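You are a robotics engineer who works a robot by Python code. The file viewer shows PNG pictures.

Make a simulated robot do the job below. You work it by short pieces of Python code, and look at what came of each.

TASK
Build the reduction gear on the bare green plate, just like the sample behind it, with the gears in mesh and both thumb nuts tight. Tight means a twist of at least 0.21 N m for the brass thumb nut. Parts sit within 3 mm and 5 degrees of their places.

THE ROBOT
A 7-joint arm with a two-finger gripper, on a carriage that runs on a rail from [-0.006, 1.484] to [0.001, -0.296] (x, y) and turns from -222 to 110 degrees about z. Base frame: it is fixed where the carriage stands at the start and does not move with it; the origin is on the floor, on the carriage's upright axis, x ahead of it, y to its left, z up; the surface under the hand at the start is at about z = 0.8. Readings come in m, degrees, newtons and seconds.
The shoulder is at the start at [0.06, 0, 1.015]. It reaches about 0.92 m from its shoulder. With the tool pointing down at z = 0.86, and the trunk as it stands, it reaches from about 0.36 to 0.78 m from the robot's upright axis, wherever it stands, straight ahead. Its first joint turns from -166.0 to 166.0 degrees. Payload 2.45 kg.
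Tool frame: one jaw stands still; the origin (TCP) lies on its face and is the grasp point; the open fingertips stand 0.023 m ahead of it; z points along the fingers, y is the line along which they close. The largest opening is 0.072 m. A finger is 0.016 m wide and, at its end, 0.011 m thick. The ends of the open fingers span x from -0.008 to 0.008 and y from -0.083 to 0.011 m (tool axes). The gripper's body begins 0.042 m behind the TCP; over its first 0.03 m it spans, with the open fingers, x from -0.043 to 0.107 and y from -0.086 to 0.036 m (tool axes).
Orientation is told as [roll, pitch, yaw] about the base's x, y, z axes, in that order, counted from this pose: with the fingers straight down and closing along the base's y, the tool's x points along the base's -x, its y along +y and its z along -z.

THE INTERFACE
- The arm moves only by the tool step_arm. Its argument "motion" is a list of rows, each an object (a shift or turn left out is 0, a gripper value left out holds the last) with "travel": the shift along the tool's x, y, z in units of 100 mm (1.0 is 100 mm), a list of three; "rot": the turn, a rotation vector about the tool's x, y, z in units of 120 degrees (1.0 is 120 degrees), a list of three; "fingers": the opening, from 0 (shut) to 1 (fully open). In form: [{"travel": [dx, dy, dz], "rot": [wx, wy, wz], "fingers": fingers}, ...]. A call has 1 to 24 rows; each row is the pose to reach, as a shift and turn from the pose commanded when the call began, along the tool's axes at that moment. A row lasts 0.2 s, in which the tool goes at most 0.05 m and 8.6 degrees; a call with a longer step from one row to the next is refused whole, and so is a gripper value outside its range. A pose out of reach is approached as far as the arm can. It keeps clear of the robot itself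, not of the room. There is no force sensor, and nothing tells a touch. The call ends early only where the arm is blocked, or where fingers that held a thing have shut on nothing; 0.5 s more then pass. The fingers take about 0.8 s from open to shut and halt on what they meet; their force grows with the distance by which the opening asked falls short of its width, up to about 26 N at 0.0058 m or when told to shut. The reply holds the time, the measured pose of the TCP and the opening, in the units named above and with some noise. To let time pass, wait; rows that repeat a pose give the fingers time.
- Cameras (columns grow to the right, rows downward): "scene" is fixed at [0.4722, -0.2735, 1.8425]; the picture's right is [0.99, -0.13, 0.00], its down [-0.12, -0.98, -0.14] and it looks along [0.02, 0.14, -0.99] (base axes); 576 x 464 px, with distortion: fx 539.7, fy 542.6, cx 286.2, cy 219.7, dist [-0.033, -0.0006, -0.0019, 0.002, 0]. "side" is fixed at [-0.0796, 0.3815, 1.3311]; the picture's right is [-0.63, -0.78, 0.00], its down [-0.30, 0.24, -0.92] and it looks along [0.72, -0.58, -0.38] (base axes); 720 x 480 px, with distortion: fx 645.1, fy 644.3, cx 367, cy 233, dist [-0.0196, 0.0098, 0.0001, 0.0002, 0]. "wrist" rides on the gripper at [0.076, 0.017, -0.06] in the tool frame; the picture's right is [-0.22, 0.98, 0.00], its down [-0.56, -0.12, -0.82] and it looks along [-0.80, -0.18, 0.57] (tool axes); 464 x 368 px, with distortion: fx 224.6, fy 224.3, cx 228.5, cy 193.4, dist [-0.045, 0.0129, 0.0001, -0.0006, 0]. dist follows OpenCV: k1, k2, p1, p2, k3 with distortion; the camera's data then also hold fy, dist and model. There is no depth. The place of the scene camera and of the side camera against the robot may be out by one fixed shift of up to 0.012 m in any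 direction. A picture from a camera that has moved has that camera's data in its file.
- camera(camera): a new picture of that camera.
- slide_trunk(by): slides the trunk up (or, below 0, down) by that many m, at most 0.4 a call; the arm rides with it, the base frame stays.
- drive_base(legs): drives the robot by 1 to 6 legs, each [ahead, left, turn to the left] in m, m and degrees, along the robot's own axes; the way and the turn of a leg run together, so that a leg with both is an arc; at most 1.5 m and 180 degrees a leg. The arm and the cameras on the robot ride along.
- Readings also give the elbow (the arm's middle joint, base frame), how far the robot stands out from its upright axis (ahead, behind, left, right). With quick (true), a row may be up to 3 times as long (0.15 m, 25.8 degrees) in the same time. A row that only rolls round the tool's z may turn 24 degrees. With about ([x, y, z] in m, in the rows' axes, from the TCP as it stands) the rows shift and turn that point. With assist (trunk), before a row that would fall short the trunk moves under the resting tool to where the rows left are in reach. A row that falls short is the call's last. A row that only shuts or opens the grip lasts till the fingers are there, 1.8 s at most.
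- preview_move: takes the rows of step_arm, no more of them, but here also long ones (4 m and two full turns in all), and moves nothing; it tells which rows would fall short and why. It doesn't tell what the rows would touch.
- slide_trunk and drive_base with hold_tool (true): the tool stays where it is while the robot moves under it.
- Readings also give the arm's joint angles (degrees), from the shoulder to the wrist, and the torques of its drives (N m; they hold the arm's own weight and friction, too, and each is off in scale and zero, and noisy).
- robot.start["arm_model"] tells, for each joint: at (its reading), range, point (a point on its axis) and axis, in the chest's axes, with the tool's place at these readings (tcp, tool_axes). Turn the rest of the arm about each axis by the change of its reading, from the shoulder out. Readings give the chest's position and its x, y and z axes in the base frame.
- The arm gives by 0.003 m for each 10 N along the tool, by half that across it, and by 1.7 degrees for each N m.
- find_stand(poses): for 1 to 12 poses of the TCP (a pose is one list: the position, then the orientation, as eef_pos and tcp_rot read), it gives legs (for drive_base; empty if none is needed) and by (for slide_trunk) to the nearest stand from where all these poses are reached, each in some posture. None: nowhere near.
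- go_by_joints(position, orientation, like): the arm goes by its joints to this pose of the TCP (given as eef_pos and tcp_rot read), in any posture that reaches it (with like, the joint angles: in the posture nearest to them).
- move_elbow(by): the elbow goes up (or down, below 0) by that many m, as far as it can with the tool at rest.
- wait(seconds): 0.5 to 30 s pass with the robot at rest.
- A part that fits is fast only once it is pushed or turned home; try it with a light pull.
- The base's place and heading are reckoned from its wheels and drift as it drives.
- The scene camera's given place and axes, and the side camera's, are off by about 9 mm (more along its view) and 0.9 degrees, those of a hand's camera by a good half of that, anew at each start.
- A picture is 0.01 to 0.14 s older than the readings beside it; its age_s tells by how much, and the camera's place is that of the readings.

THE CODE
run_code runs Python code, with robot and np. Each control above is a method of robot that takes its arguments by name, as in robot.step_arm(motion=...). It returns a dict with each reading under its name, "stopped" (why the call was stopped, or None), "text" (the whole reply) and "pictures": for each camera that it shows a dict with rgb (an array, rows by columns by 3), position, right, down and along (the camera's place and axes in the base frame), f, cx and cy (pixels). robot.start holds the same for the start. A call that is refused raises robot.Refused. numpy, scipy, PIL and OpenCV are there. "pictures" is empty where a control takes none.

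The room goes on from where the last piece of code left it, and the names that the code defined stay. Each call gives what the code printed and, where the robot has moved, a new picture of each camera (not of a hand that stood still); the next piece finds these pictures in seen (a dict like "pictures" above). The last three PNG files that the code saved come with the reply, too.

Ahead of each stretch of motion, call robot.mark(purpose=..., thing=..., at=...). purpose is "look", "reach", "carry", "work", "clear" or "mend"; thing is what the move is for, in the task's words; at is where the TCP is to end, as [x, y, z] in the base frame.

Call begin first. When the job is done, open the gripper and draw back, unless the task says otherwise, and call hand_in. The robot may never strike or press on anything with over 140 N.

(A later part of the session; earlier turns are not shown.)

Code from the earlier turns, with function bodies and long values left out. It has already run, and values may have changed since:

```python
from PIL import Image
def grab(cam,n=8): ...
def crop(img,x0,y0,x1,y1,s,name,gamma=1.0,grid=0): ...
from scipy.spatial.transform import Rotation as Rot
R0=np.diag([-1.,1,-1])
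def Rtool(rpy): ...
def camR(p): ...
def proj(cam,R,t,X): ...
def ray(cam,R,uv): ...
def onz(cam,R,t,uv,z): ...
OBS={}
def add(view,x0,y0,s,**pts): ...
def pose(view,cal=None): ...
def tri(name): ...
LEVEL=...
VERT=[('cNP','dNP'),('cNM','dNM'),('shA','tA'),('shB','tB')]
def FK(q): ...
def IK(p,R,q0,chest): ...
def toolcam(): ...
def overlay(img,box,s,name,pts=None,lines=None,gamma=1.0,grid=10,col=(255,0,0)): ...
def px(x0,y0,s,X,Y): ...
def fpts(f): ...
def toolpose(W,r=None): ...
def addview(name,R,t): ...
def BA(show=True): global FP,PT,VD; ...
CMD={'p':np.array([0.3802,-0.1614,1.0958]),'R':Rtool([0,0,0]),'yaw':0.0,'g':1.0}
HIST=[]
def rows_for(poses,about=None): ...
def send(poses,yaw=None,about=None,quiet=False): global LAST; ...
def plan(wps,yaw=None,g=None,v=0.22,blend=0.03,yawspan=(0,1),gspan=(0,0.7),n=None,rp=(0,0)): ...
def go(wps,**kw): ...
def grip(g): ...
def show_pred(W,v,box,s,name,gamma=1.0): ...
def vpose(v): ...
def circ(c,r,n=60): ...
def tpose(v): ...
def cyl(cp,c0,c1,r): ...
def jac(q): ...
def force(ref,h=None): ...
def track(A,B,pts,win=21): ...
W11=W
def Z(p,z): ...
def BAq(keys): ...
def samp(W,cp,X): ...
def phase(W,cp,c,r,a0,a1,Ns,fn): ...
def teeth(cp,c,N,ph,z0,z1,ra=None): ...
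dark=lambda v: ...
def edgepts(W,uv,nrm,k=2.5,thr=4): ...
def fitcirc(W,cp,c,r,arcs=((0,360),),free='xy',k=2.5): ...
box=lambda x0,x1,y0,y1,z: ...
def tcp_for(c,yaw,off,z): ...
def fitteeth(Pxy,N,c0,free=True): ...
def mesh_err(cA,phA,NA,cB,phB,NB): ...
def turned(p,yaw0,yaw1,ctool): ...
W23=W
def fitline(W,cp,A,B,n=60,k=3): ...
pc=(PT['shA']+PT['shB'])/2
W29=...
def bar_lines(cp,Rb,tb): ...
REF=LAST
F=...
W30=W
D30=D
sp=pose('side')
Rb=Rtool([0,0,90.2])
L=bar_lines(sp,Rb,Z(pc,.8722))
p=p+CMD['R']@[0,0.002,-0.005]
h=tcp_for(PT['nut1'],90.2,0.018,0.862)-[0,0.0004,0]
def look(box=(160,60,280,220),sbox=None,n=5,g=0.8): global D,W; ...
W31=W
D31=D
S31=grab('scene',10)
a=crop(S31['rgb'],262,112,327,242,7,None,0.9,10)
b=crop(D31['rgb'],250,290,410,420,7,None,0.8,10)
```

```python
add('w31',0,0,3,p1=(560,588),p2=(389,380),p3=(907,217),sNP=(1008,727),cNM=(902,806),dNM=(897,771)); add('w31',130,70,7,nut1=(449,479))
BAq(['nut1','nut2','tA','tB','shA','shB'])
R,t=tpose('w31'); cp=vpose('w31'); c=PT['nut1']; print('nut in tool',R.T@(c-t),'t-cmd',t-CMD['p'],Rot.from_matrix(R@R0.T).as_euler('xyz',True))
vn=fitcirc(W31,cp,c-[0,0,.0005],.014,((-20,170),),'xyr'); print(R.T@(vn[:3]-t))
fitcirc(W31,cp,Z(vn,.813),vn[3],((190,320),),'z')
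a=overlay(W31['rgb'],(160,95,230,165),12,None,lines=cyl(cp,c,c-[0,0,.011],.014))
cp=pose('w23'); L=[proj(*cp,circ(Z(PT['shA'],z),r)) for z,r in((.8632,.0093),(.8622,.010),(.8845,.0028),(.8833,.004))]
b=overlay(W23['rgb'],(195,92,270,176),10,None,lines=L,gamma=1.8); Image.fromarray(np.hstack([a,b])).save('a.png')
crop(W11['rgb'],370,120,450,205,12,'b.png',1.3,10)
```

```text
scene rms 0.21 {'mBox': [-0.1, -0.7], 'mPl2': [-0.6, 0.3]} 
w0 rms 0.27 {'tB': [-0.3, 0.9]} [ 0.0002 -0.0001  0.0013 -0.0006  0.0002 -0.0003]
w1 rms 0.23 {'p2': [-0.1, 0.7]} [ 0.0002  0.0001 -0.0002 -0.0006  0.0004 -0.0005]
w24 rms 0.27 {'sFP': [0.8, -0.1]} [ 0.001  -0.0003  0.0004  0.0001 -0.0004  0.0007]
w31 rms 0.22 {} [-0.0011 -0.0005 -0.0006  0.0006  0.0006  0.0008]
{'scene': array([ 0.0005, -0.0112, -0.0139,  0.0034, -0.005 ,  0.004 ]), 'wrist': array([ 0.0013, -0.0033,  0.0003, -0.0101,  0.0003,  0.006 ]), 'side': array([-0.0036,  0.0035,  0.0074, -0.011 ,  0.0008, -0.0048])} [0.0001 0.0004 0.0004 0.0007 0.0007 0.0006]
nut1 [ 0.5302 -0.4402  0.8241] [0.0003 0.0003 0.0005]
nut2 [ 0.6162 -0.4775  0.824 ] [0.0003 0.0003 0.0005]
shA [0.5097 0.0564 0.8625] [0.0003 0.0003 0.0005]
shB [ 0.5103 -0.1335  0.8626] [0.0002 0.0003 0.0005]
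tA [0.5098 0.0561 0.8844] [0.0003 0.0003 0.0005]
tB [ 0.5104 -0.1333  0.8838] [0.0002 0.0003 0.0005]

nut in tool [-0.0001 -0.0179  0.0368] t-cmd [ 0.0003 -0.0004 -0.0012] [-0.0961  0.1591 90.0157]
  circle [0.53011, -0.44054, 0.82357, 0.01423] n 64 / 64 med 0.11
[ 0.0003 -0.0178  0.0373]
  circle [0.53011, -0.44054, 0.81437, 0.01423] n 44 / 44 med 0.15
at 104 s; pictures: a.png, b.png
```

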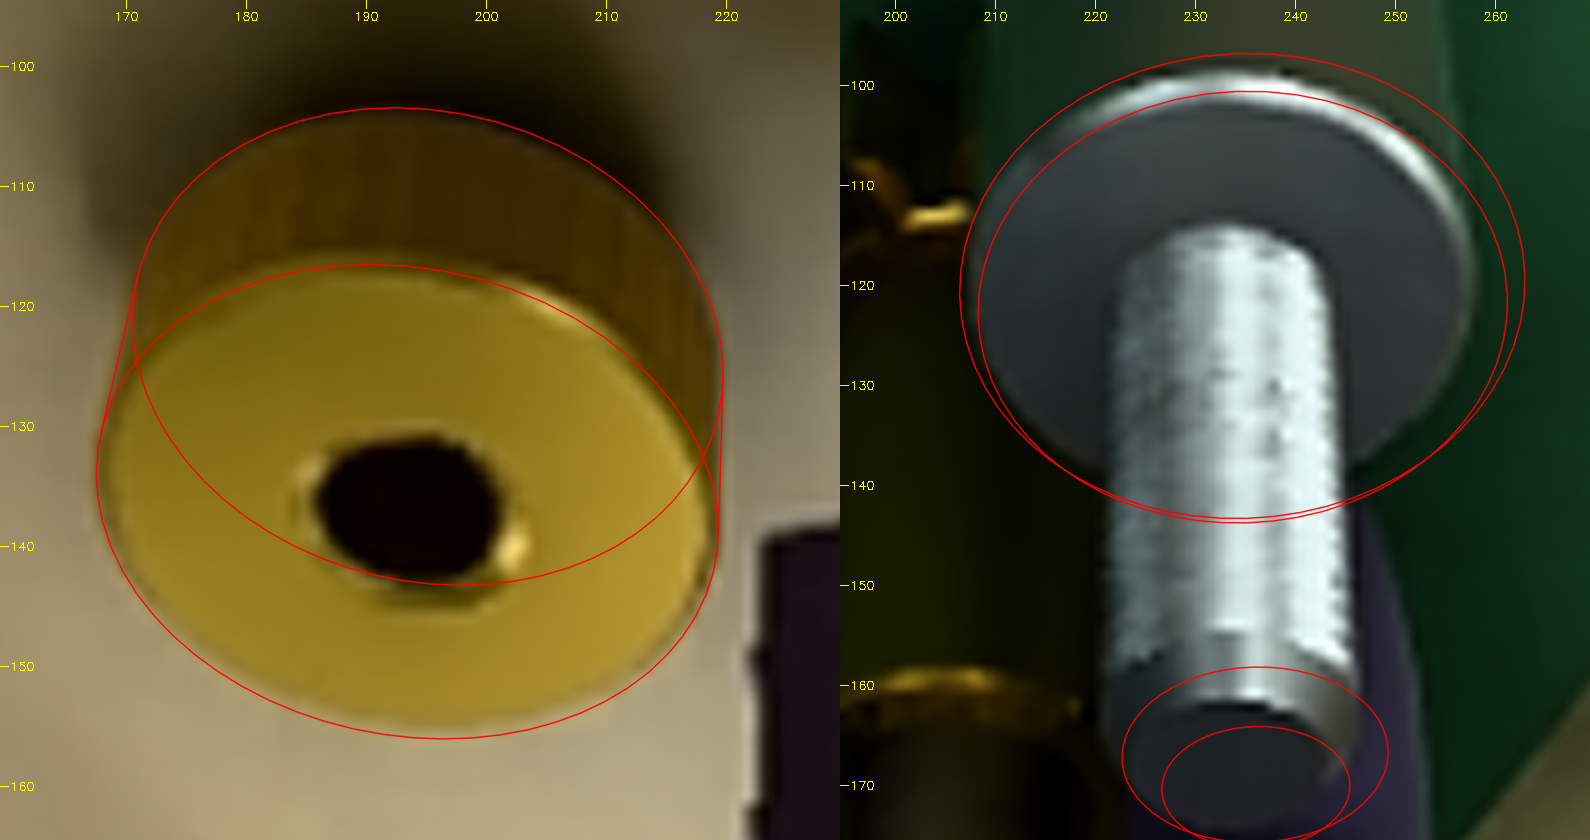

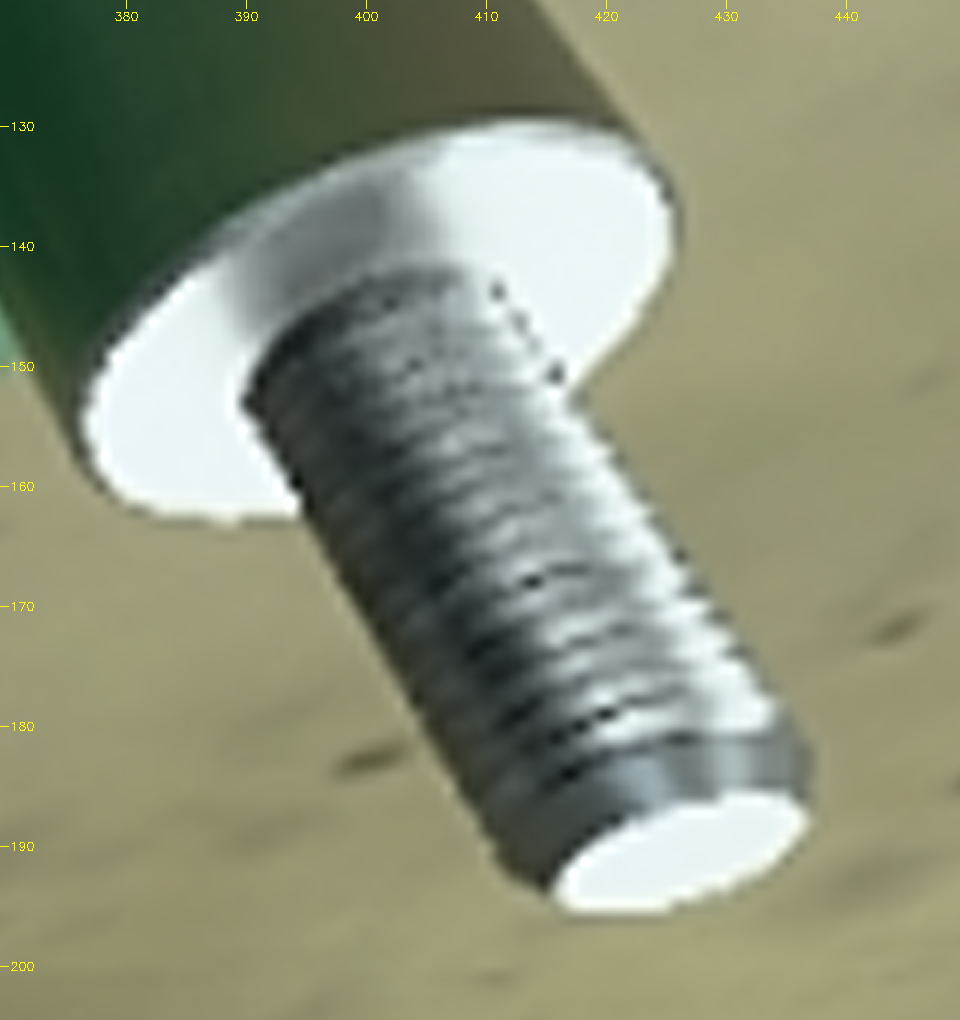

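```python
p0=CMD['p'].copy(); Rc=CMD['R']
go([p0+Rc@[0.0002,-0.0018,0.012],p0+Rc@[0.0002,-0.0036,0.0233]],v=0.05,blend=0.006,g=0.48,gspan=(0,1)); REF=LAST
grip(0); force(REF); assert 0.024<LAST['gripper_width']<0.029
h=tcp_for(PT['tA'],180,0.014,0.9345)-[0,0.0004,0]
robot.mark(purpose="carry",thing="first brass thumb nut",at=Z(h,0.91).tolist())
go([Z(CMD['p'],0.95),Z(h,0.952),h],v=0.22,blend=[0.05,0.009],yaw=180,yawspan=(0.12,0.93))
look((130,70,270,190),n=8,g=0.9); W32=W; addview('w32',LAST['mR'],LAST['mt']); D32=D
show_pred(W32,'w32',(0,0,464,280),3,'b.png',0.9)
```

```text
t 104.8 cmd [ 0.5155 -0.44    0.8387] err mm [-0.6  0.7  0.2] [ 0.8  0.1 -0.2] rot err [-0.17 -0.1  -0.19] w 0.0346 
   q [42.6, 46.5, 21.2, 104.1, -38.1, 40.0, -104.7] tau [-0.02, -16.27, 4.3, -5.51, -0.05, -0.34, -0.04] trunk [0.0008, -0.1998, 1.0144]
t 105.6 cmd [ 0.5155 -0.44    0.8387] err mm [-0.5  0.7  0.5] [1.  0.1 0.1] rot err [-0.18 -0.12 -0.19] w 0.0267 
   q [42.6, 46.5, 21.2, 104.1, -38.1, 40.0, -104.7] tau [0.05, -15.75, 4.45, -5.03, 0.06, -0.14, -0.09] trunk [0.0008, -0.1998, 1.0144]
   F on tool [ 1.  -0.8  0.4] dtau [ 0.07  0.52  0.15  0.48  0.11  0.2  -0.05]
t 110.0 cmd [0.5098 0.0425 0.9345] err mm [ 0.6 -0.5 -0.2] [ 1.2 -1.1 -0.2] rot err [ 0.24  0.02 -0.22] w 0.0267 
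   q [2.4, 42.8, 45.7, 102.7, -54.4, 60.0, -135.2] tau [0.32, -14.47, 8.11, -6.07, 0.08, -0.31, -0.07] trunk [0.0008, -0.1998, 1.0143]
{'H1': [756.0, 172.0], 'H2': [946.0, 128.0], 'H3': [1203.0, 70.0], 'S1': [774.0, 305.0], 'S2': [1016.0, 261.0], 'S3': [1346.0, 196.0], 'cNP': [621.0, 372.0], 'dNP': [624.0, 335.0], 'shA': [613.0, 304.0], 'tA': [608.0, 369.0]}
at 110 s; pictures: scene, wrist, side, a.png, b.png
```

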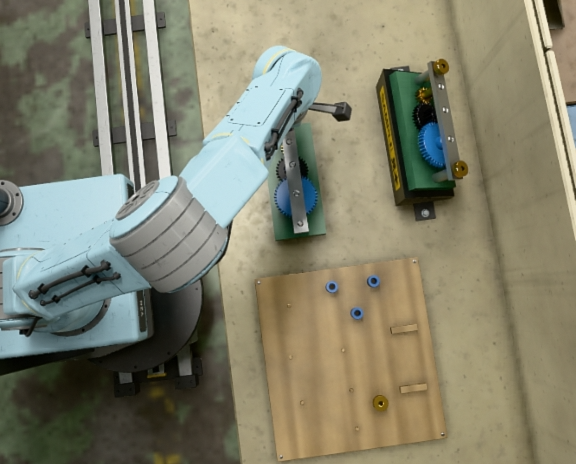

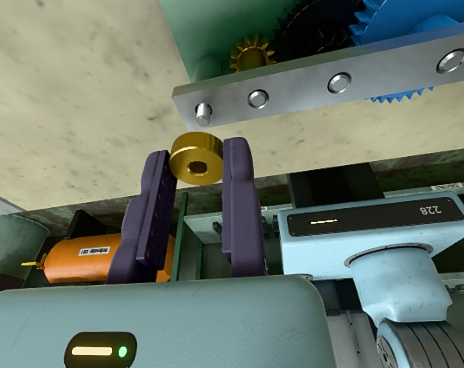

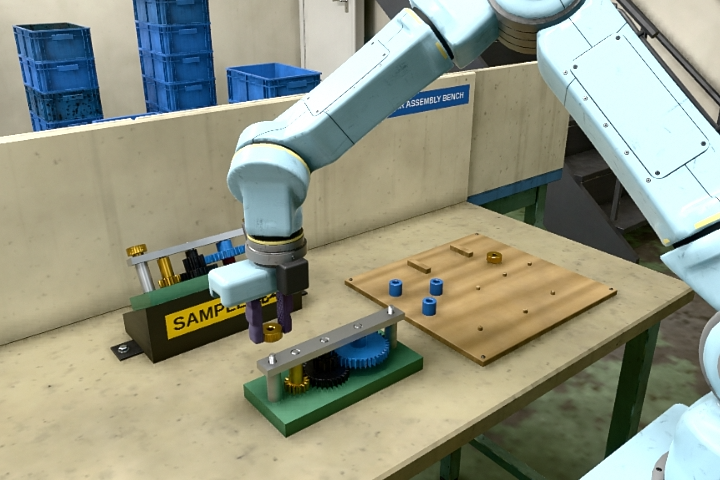

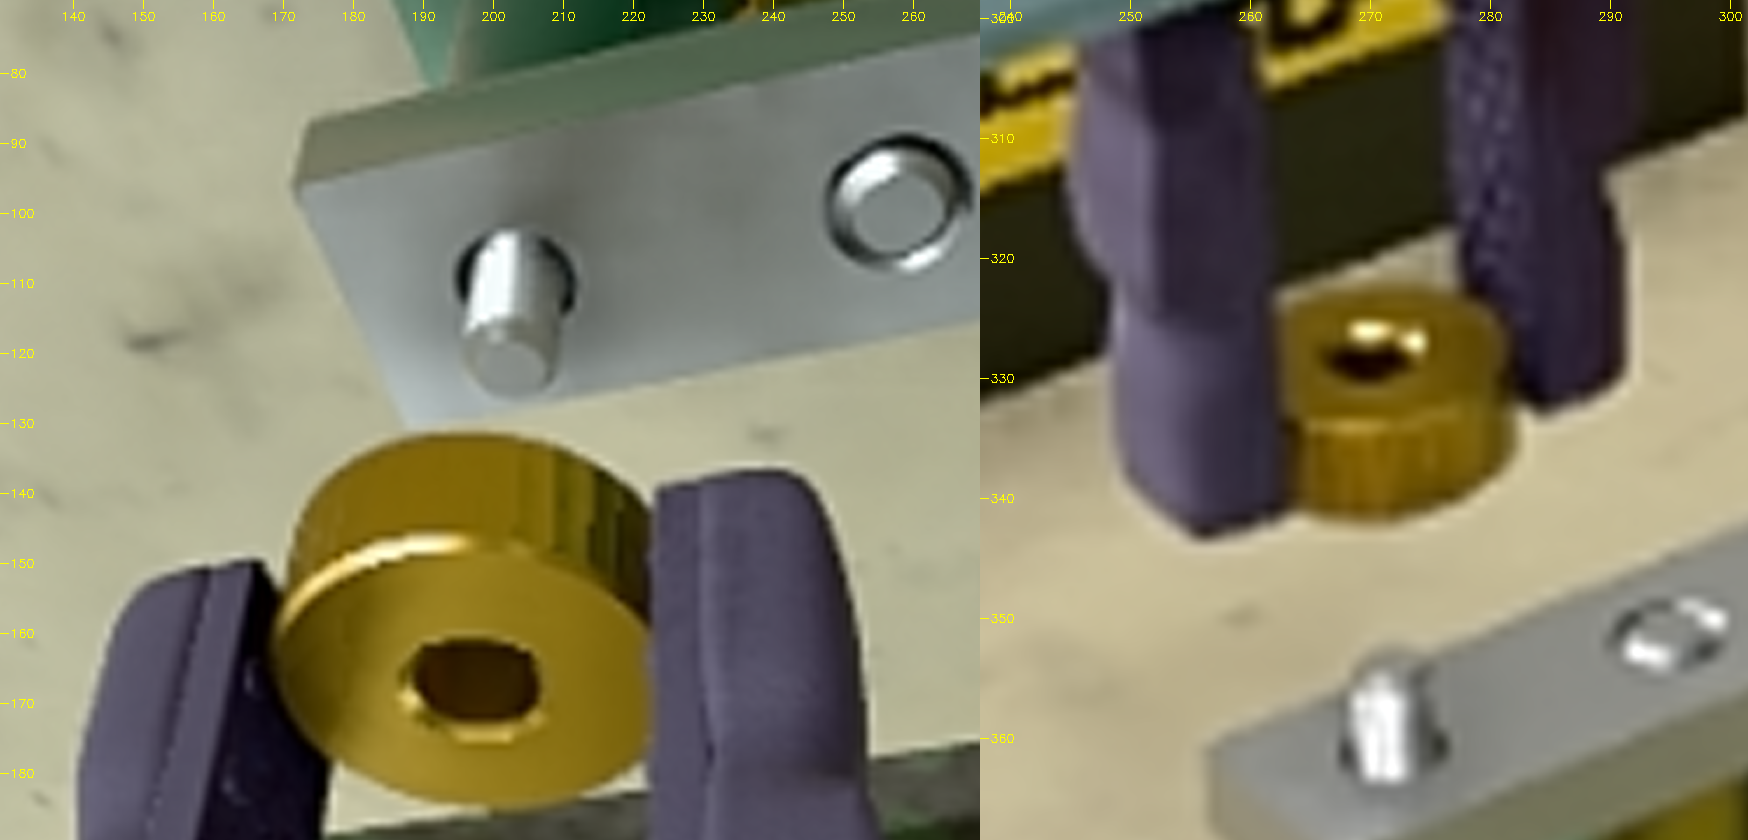

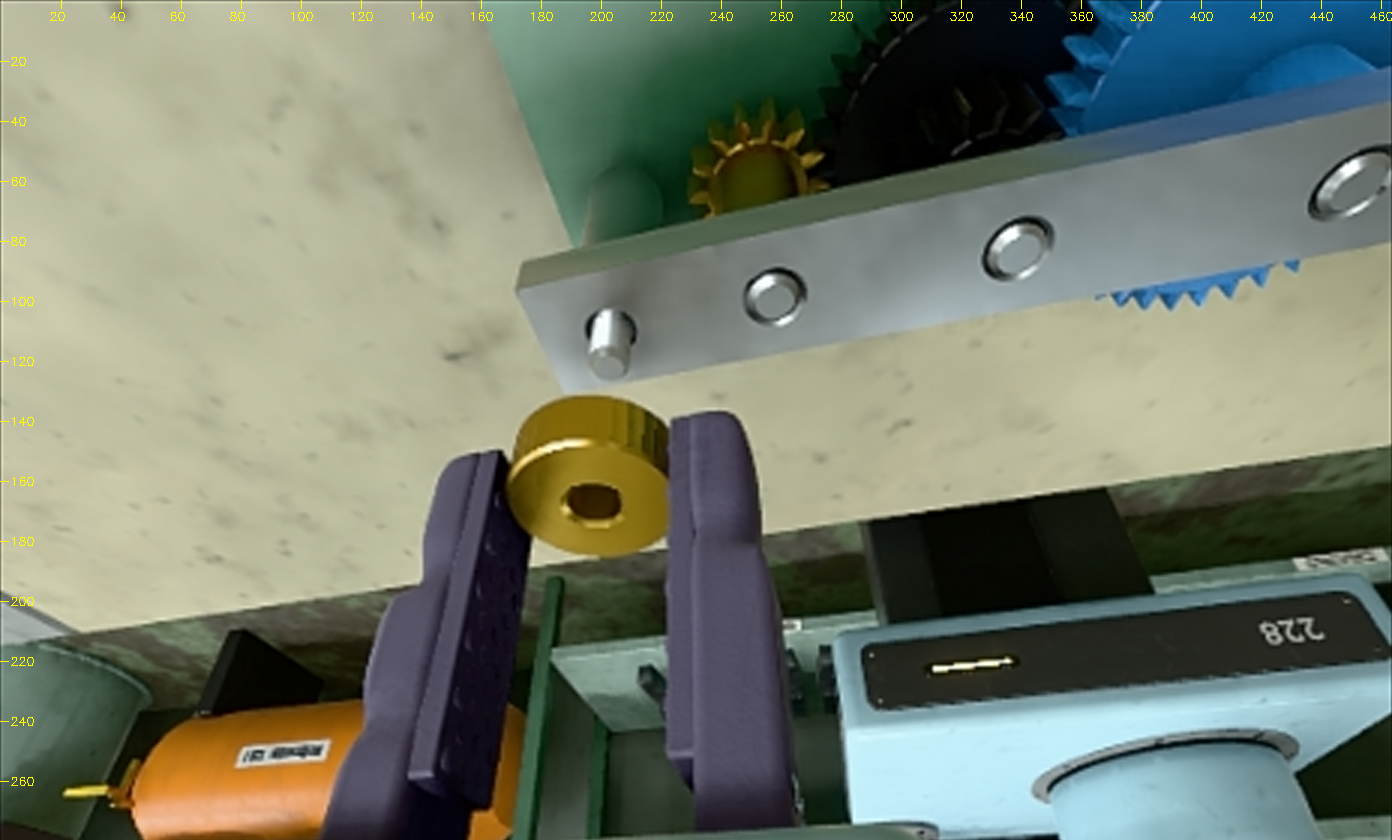

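```python
add('w32',130,70,7,tA=(508,365),g1=(899,204)); add('w32',0,0,3,g2=(1018,250))
add('side',248,298,10,g1=(475,541),g2=(769,420)); add('scene',262,112,7,g1=(190,207),g2=(212,367))
VERT+=[('g1','H1'),('g2','H2')]; LEVEL.append(['g1','g2'])
for v in('side','w0','w1'):
    for k in('tA','tB'): OBS.pop((v,k),None)
BAq(['tA','tB','shA','shB','g1','g2','S1','H1'])
R,t=tpose('w32'); tc=toolcam(); print('t-cmd',t-CMD['p'],Rot.from_matrix(R@R0.T).as_euler('xyz',True))
n1=fitcirc(W32,tc,[0,-.014,.014],vn[3],((140,280),),'xy'); n2=fitcirc(W32,tc,[0,-.014,.0232],vn[3],((-50,70),),'xy'); print(onz(*tc,px(130,70,7,474,690),.0135))
print('stud in tool',R.T@(PT['tA']-t))
NC=(n1[:3]+n2[:3])/2; print('move',PT['tA']-(t+R@Z(NC,.0275)))
sp=pose('side'); overlay(D32['rgb'],(250,315,295,372),16,'a.png',lines=cyl(sp,t+R@Z(NC,.0135),t+R@Z(NC,.024),.014)+cyl(sp,PT['tA'],Z(PT['tA'],.8738),.004))
def spin_poses(dyaw,dz=0,g=None,ab=None,step=23.5):
    ab=np.array([0,-0.014,0]) if ab is None else np.array(ab); n=int(np.ceil(abs(dyaw)/step)); c=CMD['p']+CMD['R']@ab; out=[]
    for i in range(1,n+1):
        R=Rtool([0,0,CMD['yaw']+dyaw*i/n]); out.append((c-R@ab+[0,0,dz*i/n],R,CMD['g'] if g is None else g))
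    return out,ab
for d in(-300,-330,-360):
    ps,ab=spin_poses(d); 
    try: print(d,robot.preview_move(motion=rows_for(ps,ab),about=ab.tolist())['text'])
    except Exception as e: print(d,e)
```

```text
scene rms 0.21 {'mBox': [-0.1, -0.7], 'mPl2': [-0.6, 0.3]} 
w1 rms 0.22 {'p2': [-0.1, 0.7]} [ 0.0002  0.0001 -0.0003 -0.0005  0.0004 -0.0003]
w24 rms 0.27 {'sFP': [0.8, -0.1]} [ 0.001  -0.0002  0.0004  0.0001 -0.0004  0.0008]
w32 rms 0.09 {} [-0.0004  0.0001 -0.0001 -0.      0.0002 -0.0002]
{'scene': array([-0.0004, -0.0105, -0.0134,  0.0039, -0.004 ,  0.0042]), 'wrist': array([ 0.0013, -0.0034,  0.0006, -0.0101,  0.    ,  0.0063]), 'side': array([-0.0041,  0.0036,  0.0079, -0.0109,  0.0013, -0.0047])} [0.0001 0.0004 0.0003 0.0007 0.0007 0.0006]
H1 [0.5102 0.0229 0.8192] [0.0002 0.0002 0.0005]
S1 [0.5101 0.023  0.8744] [0.0003 0.0002 0.0006]
g1 [0.5104 0.0229 0.8737] [0.0002 0.0002 0.0005]
g2 [ 0.5105 -0.0215  0.8738] [0.0002 0.0002 0.0005]
shA [0.5099 0.0562 0.8624] [0.0002 0.0002 0.0005]
shB [ 0.5104 -0.1335  0.8625] [0.0002 0.0002 0.0005]
tA [0.51   0.0559 0.8843] [0.0002 0.0002 0.0005]
tB [ 0.5105 -0.1333  0.8837] [0.0002 0.0003 0.0005]

t-cmd [ 0.0005 -0.0007 -0.0003] [ -0.2386  -0.0254 179.7693]
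  circle [0.00059, -0.01307, 0.014, 0.01423] n 44 / 47 med 0.11
  circle [0.0008, -0.01335, 0.0232, 0.01423] n 40 / 40 med 0.16
[[ 0.001  -0.0137  0.0135]]
stud in tool [-0.0003 -0.014   0.0499]
move [-0.001   0.0008 -0.0224]
-300 would fall short: row 8, 9, 10, 11, 12, 13 (row 8: joint 7 at its end (1 is at the shoulder); short by 0.026 m and 130.0 degrees; another posture of the arm reaches the last pose; with assist the robot looks for a place from which the rows are in reach)
-330 would fall short: row 9, 10, 11, 12, 13, 14 (row 9: joint 7 at its end (1 is at the shoulder); short by 0.025 m and 116.0 degrees; another posture of the arm reaches the last pose; with assist the robot looks for a place from which the rows are in reach)
-360 would fall short: row 9, 10, 11, 12, 13, 14 (row 9: joint 7 at its end (1 is at the shoulder); short by 0.023 m and 112.0 degrees; another posture of the arm reaches the last pose; with assist the robot looks for a place from which the rows are in reach)
at 110 s; pictures: scene, wrist, side, a.png
```

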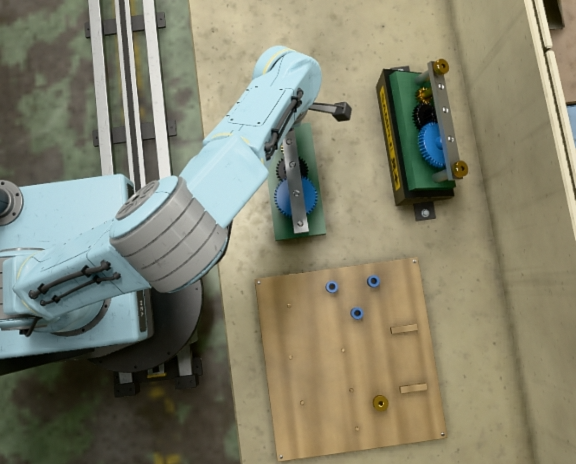

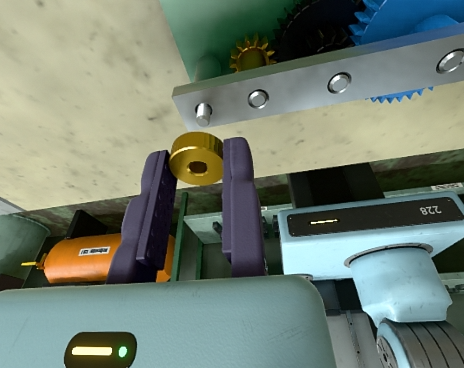

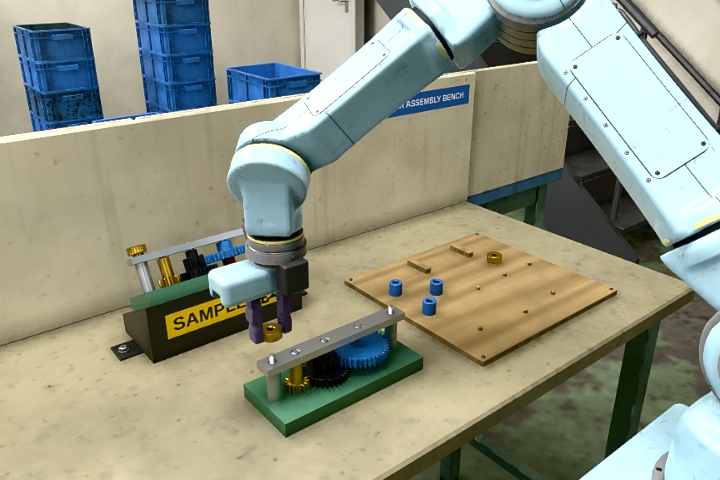

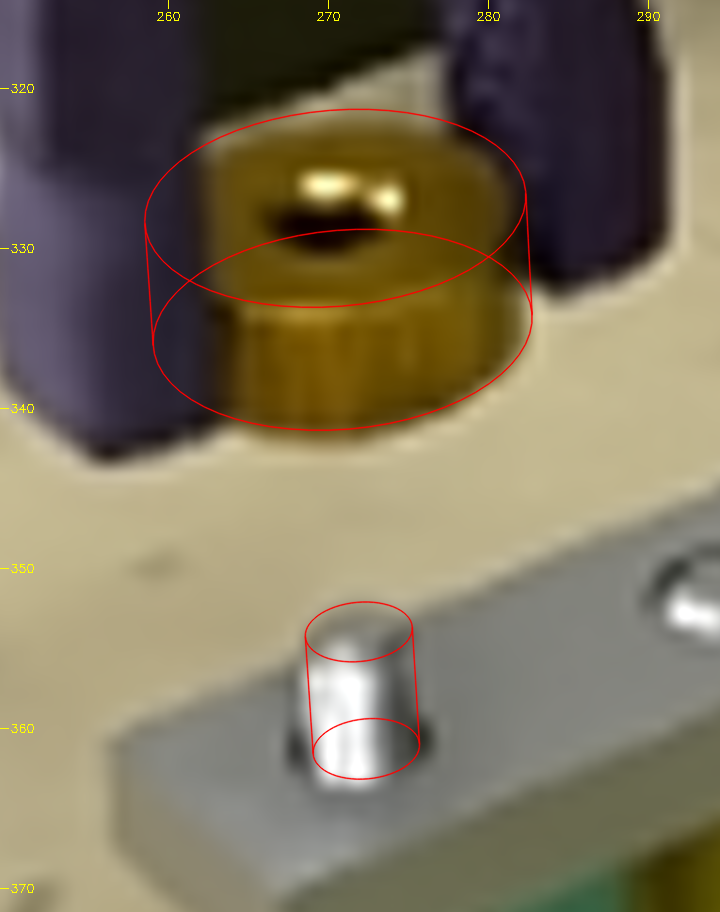

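```python
AB=np.array([0.0002,-0.0138,0])
def spin_rows(dyaw,dz=0,dxy=(0,0),step=23.5,g=None):
    n=int(np.ceil(abs(dyaw)/step)); d=CMD['R'].T@np.array([dxy[0],dxy[1],dz])
    return [{'travel':(d*i/n/0.1).tolist(),'rot':[0,0,-dyaw*i/n/120],'fingers':float(CMD['g'] if g is None else g)} for i in range(1,n+1)]
REF=LAST
h=CMD['p']+[-0.0005,0.0004,0]
go([Z(h,0.922),Z(h,0.9095)],v=0.035,blend=0.004); force(REF)
look((130,90,270,210),n=6,g=0.9); W33=W; D33=D; addview('w33',LAST['mR'],LAST['mt'])
for d in(-300,-330,-360,-380,25,45):
    print(d,robot.preview_move(motion=spin_rows(d),about=AB.tolist())['text'])
```

```text
t 111.5 cmd [0.5093 0.0429 0.9095] err mm [ 1.2 -0.2  0.3] [ 0.2 -0.7 -1.2] rot err [ 0.25  0.05 -0.2 ] w 0.0267 
   q [1.4, 44.8, 44.1, 103.8, -55.7, 56.7, -132.3] tau [0.08, -14.7, 8.14, -5.89, 0.05, -0.35, -0.04] trunk [0.0008, -0.1998, 1.0143]
   F on tool [ 0.  -0.2 -0.1] dtau [-0.24 -0.23  0.03  0.18 -0.03 -0.04  0.03]
-300 every row is in reach
-330 every row is in reach
-360 every row is in reach
-380 every row is in reach
25 every row is in reach
45 every row is in reach
at 112 s; pictures: scene, wrist, side, a.png
```

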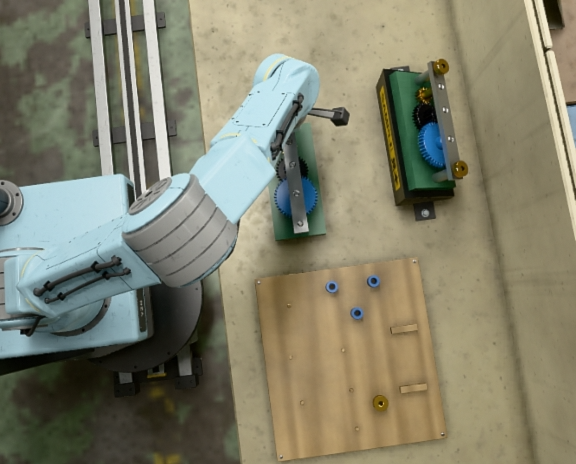

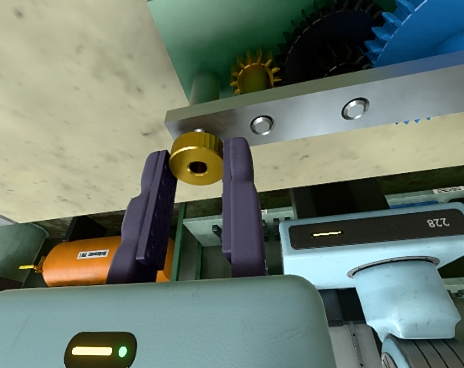

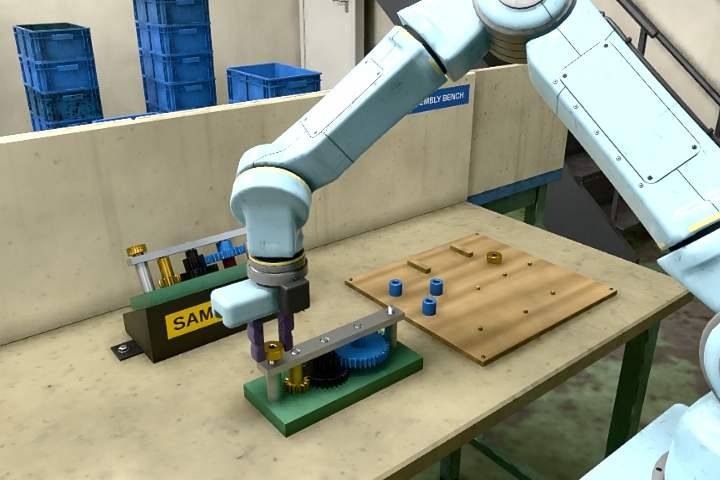

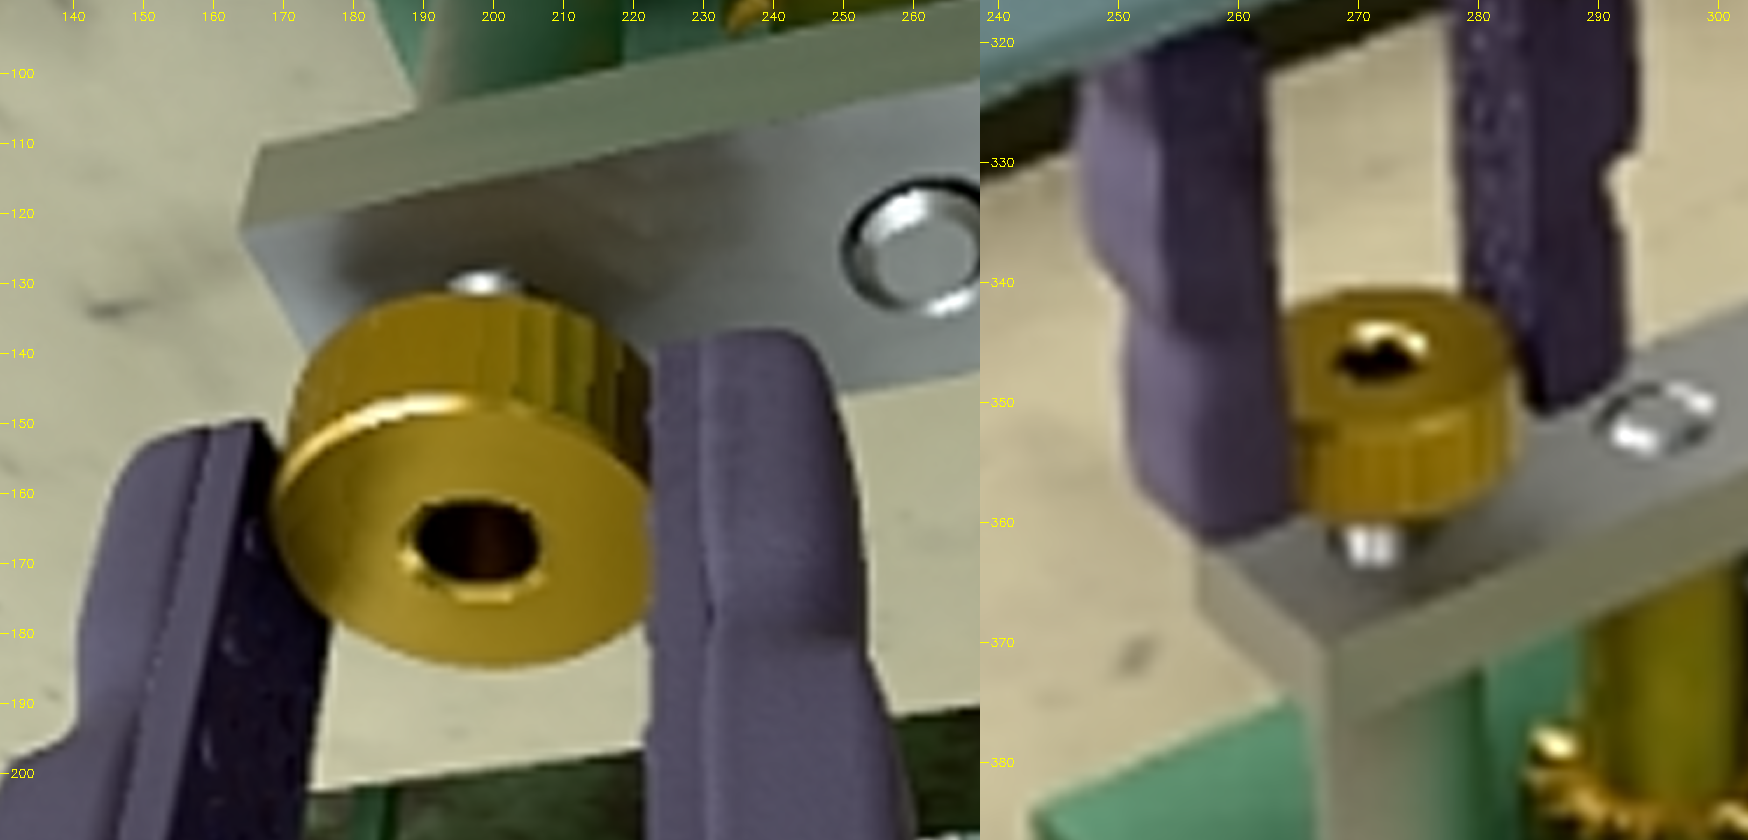

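```python
REF=LAST
go([Z(h,0.9062)],v=0.015); force(REF)
look((130,90,270,210),n=6,g=0.9); W34=W; D34=D
print(track(W33,W34,[(261,125),(355,109),(197,168)]))
```

```text
t 112.1 cmd [0.5093 0.0429 0.9062] err mm [0.  0.4 2.8] [-0.7  0.1  1.1] rot err [ 0.21 -0.09 -0.18] w 0.0267 
   q [1.3, 44.9, 43.9, 103.8, -55.8, 56.4, -132.1] tau [-0.25, -12.82, 7.01, -5.04, 0.26, -0.08, -0.11] trunk [0.0006, -0.1999, 1.0143]
   F on tool [1.2 0.7 3.7] dtau [-0.33  1.88 -1.13  0.85  0.21  0.27 -0.07]
[[0.25999999046325684, 2.4800000190734863], [1.0700000524520874, 2.3399999141693115], [-0.10999999940395355, -0.47999998927116394]]
at 112 s; pictures: scene, wrist, side, a.png
```

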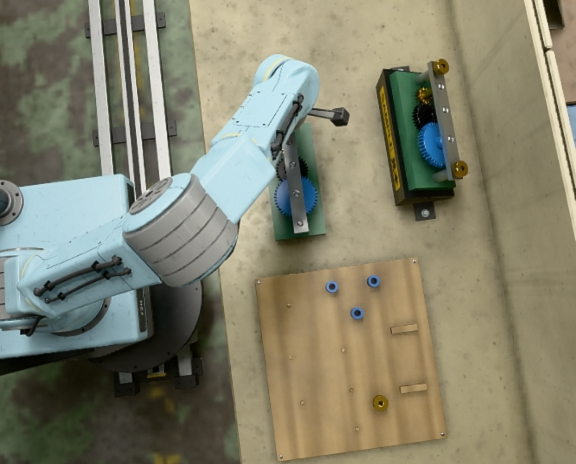

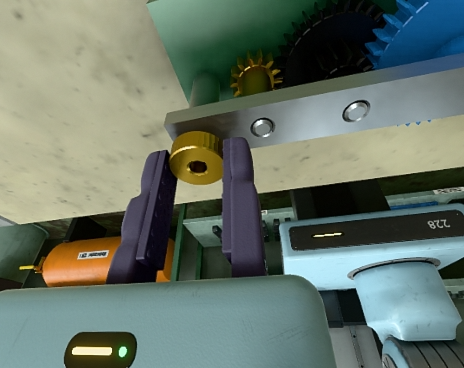

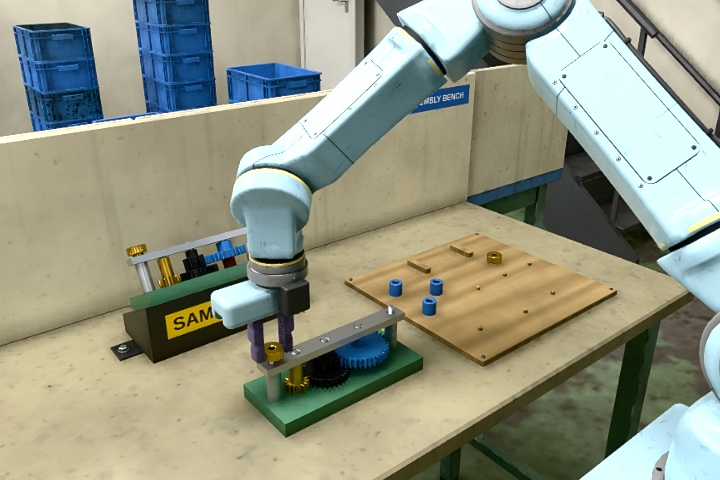

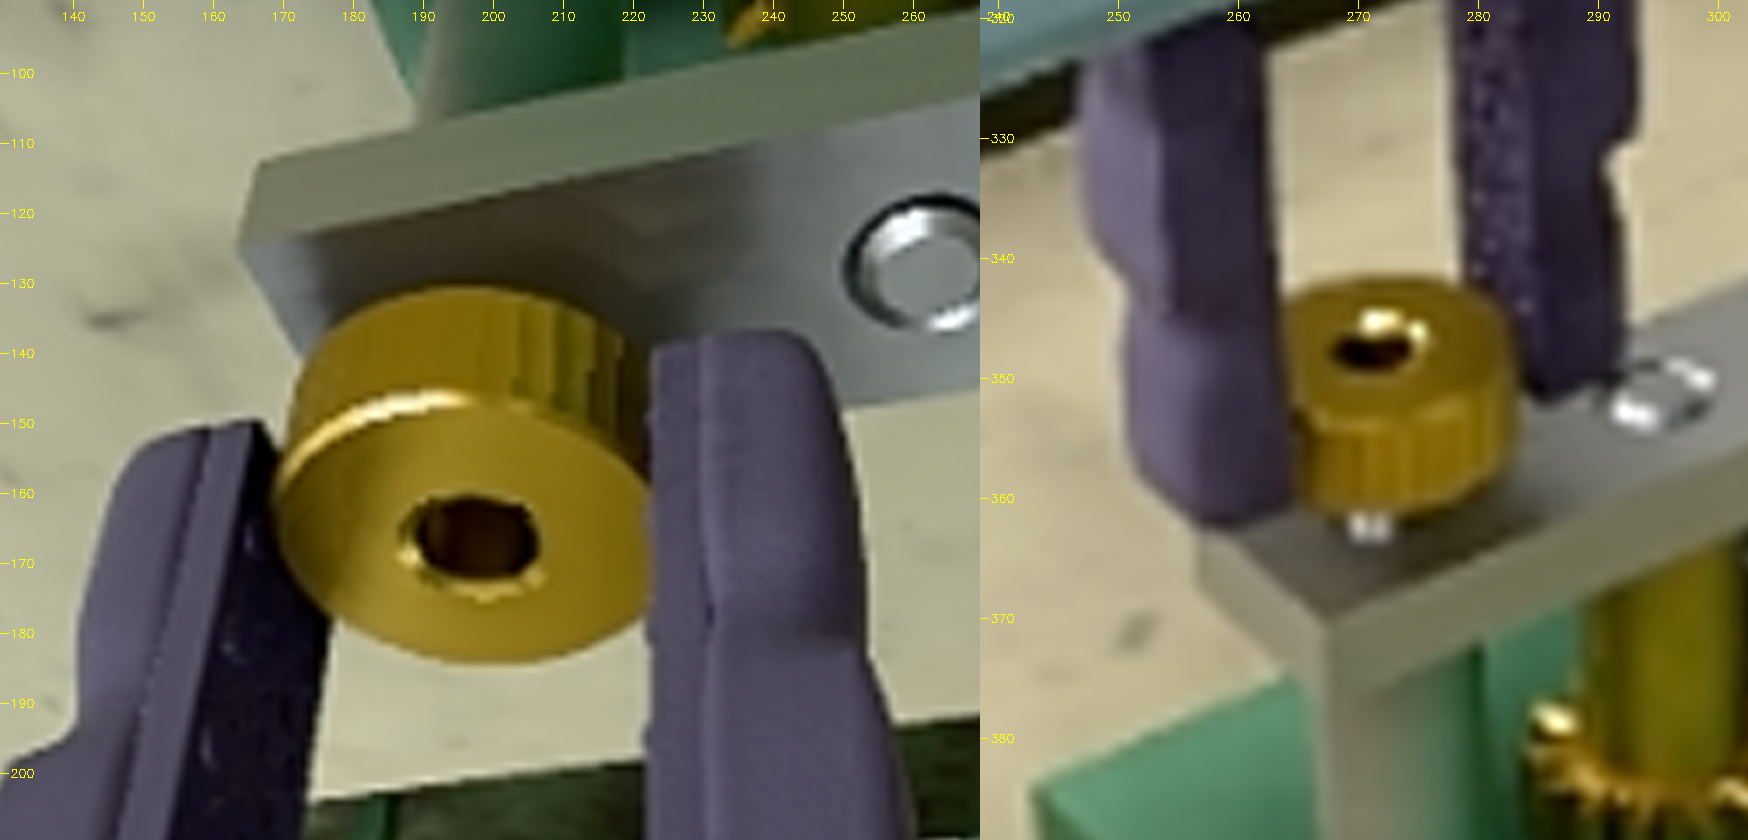

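```python
def send_rows(rows,about=None):
    global LAST
    a=np.zeros(3) if about is None else np.array(about)
    r=robot.step_arm(motion=rows,**({} if about is None else {'about':a.tolist()}))
    w=rows[-1]; c=CMD['p']+CMD['R']@(a+np.array(w['travel'])*0.1)
    CMD['yaw']-=w['rot'][2]*120; CMD['R']=Rtool([0,0,CMD['yaw']]); CMD['p']=c-CMD['R']@a; CMD['g']=w['fingers']
    Wp=r['pictures'].get('wrist') or robot.camera(camera='wrist')['pictures']['wrist']
    R,t=toolpose(Wp,r); Rw,tw=toolpose(Wp)
    h={k:v for k,v in r.items() if k!='pictures'}; h.update(cp=CMD['p'].copy(),cR=CMD['R'].copy(),mR=R,mt=t,tw=tw,cg=CMD['g']); HIST.append(h); LAST=h
    print('t',r['time'],'cmd',CMD['p'],'yaw',round(CMD['yaw'],1),'err mm',((np.array(r['eef_pos'])-CMD['p'])*1e3).round(1),((tw-CMD['p'])*1e3).round(1),'rot err',np.degrees(Rot.from_matrix(R@CMD['R'].T).as_rotvec()).round(2),'w',r['gripper_width'],'\n   q',r['joint angles'],'tau',r['joint torques'],'trunk',r['chest position'])
    if r['stopped']: print('STOPPED',r['stopped'],r['text'])
    return r
robot.mark(purpose="work",thing="first brass thumb nut",at=Z(h,0.902).tolist())
send_rows(spin_rows(-360,-0.0011,step=18),AB)
look((130,90,270,210),n=6,g=0.9); W35=W; D35=D
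print(track(W34,W35,[(261,127),(356,111),(197,168)]),track(D34,D35,[(272,348),(258,360),(286,434),(420,360)],11))
```

```text
Traceback (most recent call last):
  File "code59", line 15, in <module>
    send_rows(spin_rows(-360,-0.0011,step=18),AB)
    ~~~~~~~~~^^^^^^^^^^^^^^^^^^^^^^^^^^^^^^^^^^^^
  File "code59", line 5, in send_rows
    r=robot.step_arm(motion=rows,**({} if about is None else {'about':a.tolist()}))
Refused: row 1 steps farther than a row can; nothing moved
at 112 s; pictures: scene, wrist, side
```

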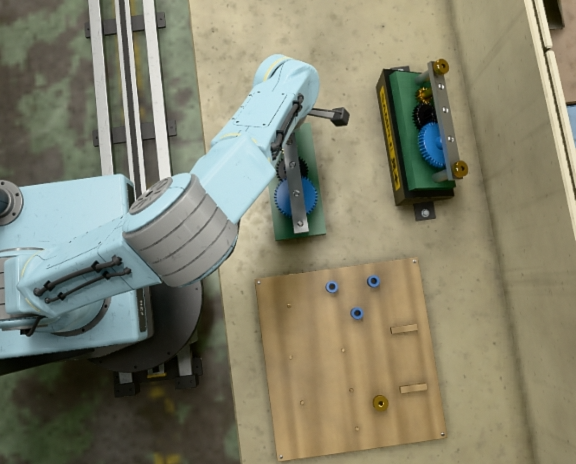

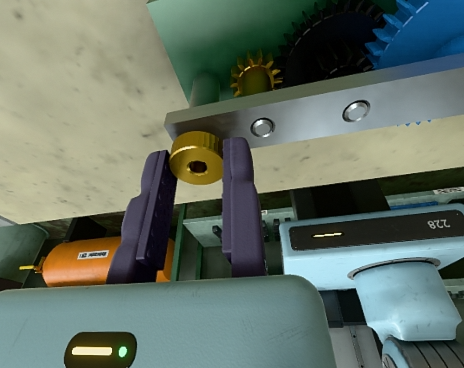

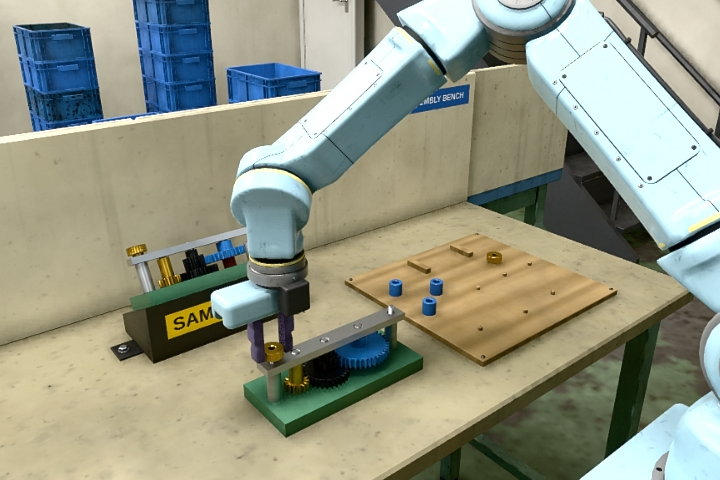

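```python
try:
    send_rows(spin_rows(-360,0,step=18),AB); FAST=True
except robot.Refused as e:
    print(e); FAST=False
    send_rows(spin_rows(-180,-0.0005,step=8.5),AB)
    send_rows(spin_rows(-180,-0.0006,step=8.5),AB)
look((130,90,270,210),n=6,g=0.9); W35=W; D35=D
print(track(W34,W35,[(261,127),(356,111),(197,168)]),track(D34,D35,[(272,348),(258,360),(286,434),(420,360)],11))
```

```text
row 1 steps farther than a row can; nothing moved
t 116.9 cmd [0.5097 0.0705 0.9057] yaw 0.0 err mm [ 0.2 -1.   1.7] [0.7 1.1 0.7] rot err [-0.27 -0.02 -0.07] w 0.0267 
   q [-28.1, 38.4, 4.1, 100.6, -16.7, 47.9, 22.1] tau [-0.46, -14.03, 2.62, -6.51, 0.41, 0.2, -0.08] trunk [0.0006, -0.1996, 1.0136]
t 121.7 cmd [0.5093 0.0429 0.9051] yaw -180.0 err mm [0.4 0.2 2. ] [1.  0.3 0.5] rot err [-0.05 -0.04 -0.27] w 0.0267 
   q [-59.0, 45.9, -45.9, 103.7, 27.2, 57.7, 157.2] tau [-0.15, -13.97, -6.3, -4.32, 0.27, -0.17, -0.04] trunk [0.0006, -0.1996, 1.0141]
[[0.07999999821186066, 1.6200000047683716], [0.6000000238418579, 1.5], [0.10999999940395355, 0.4099999964237213]] [[0.03999999910593033, 0.8399999737739563], [0.029999999329447746, 0.7400000095367432], [-0.07999999821186066, 0.3199999928474426], [-0.8299999833106995, 1.409999966621399]]
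at 122 s; pictures: scene, wrist, side, a.png
```

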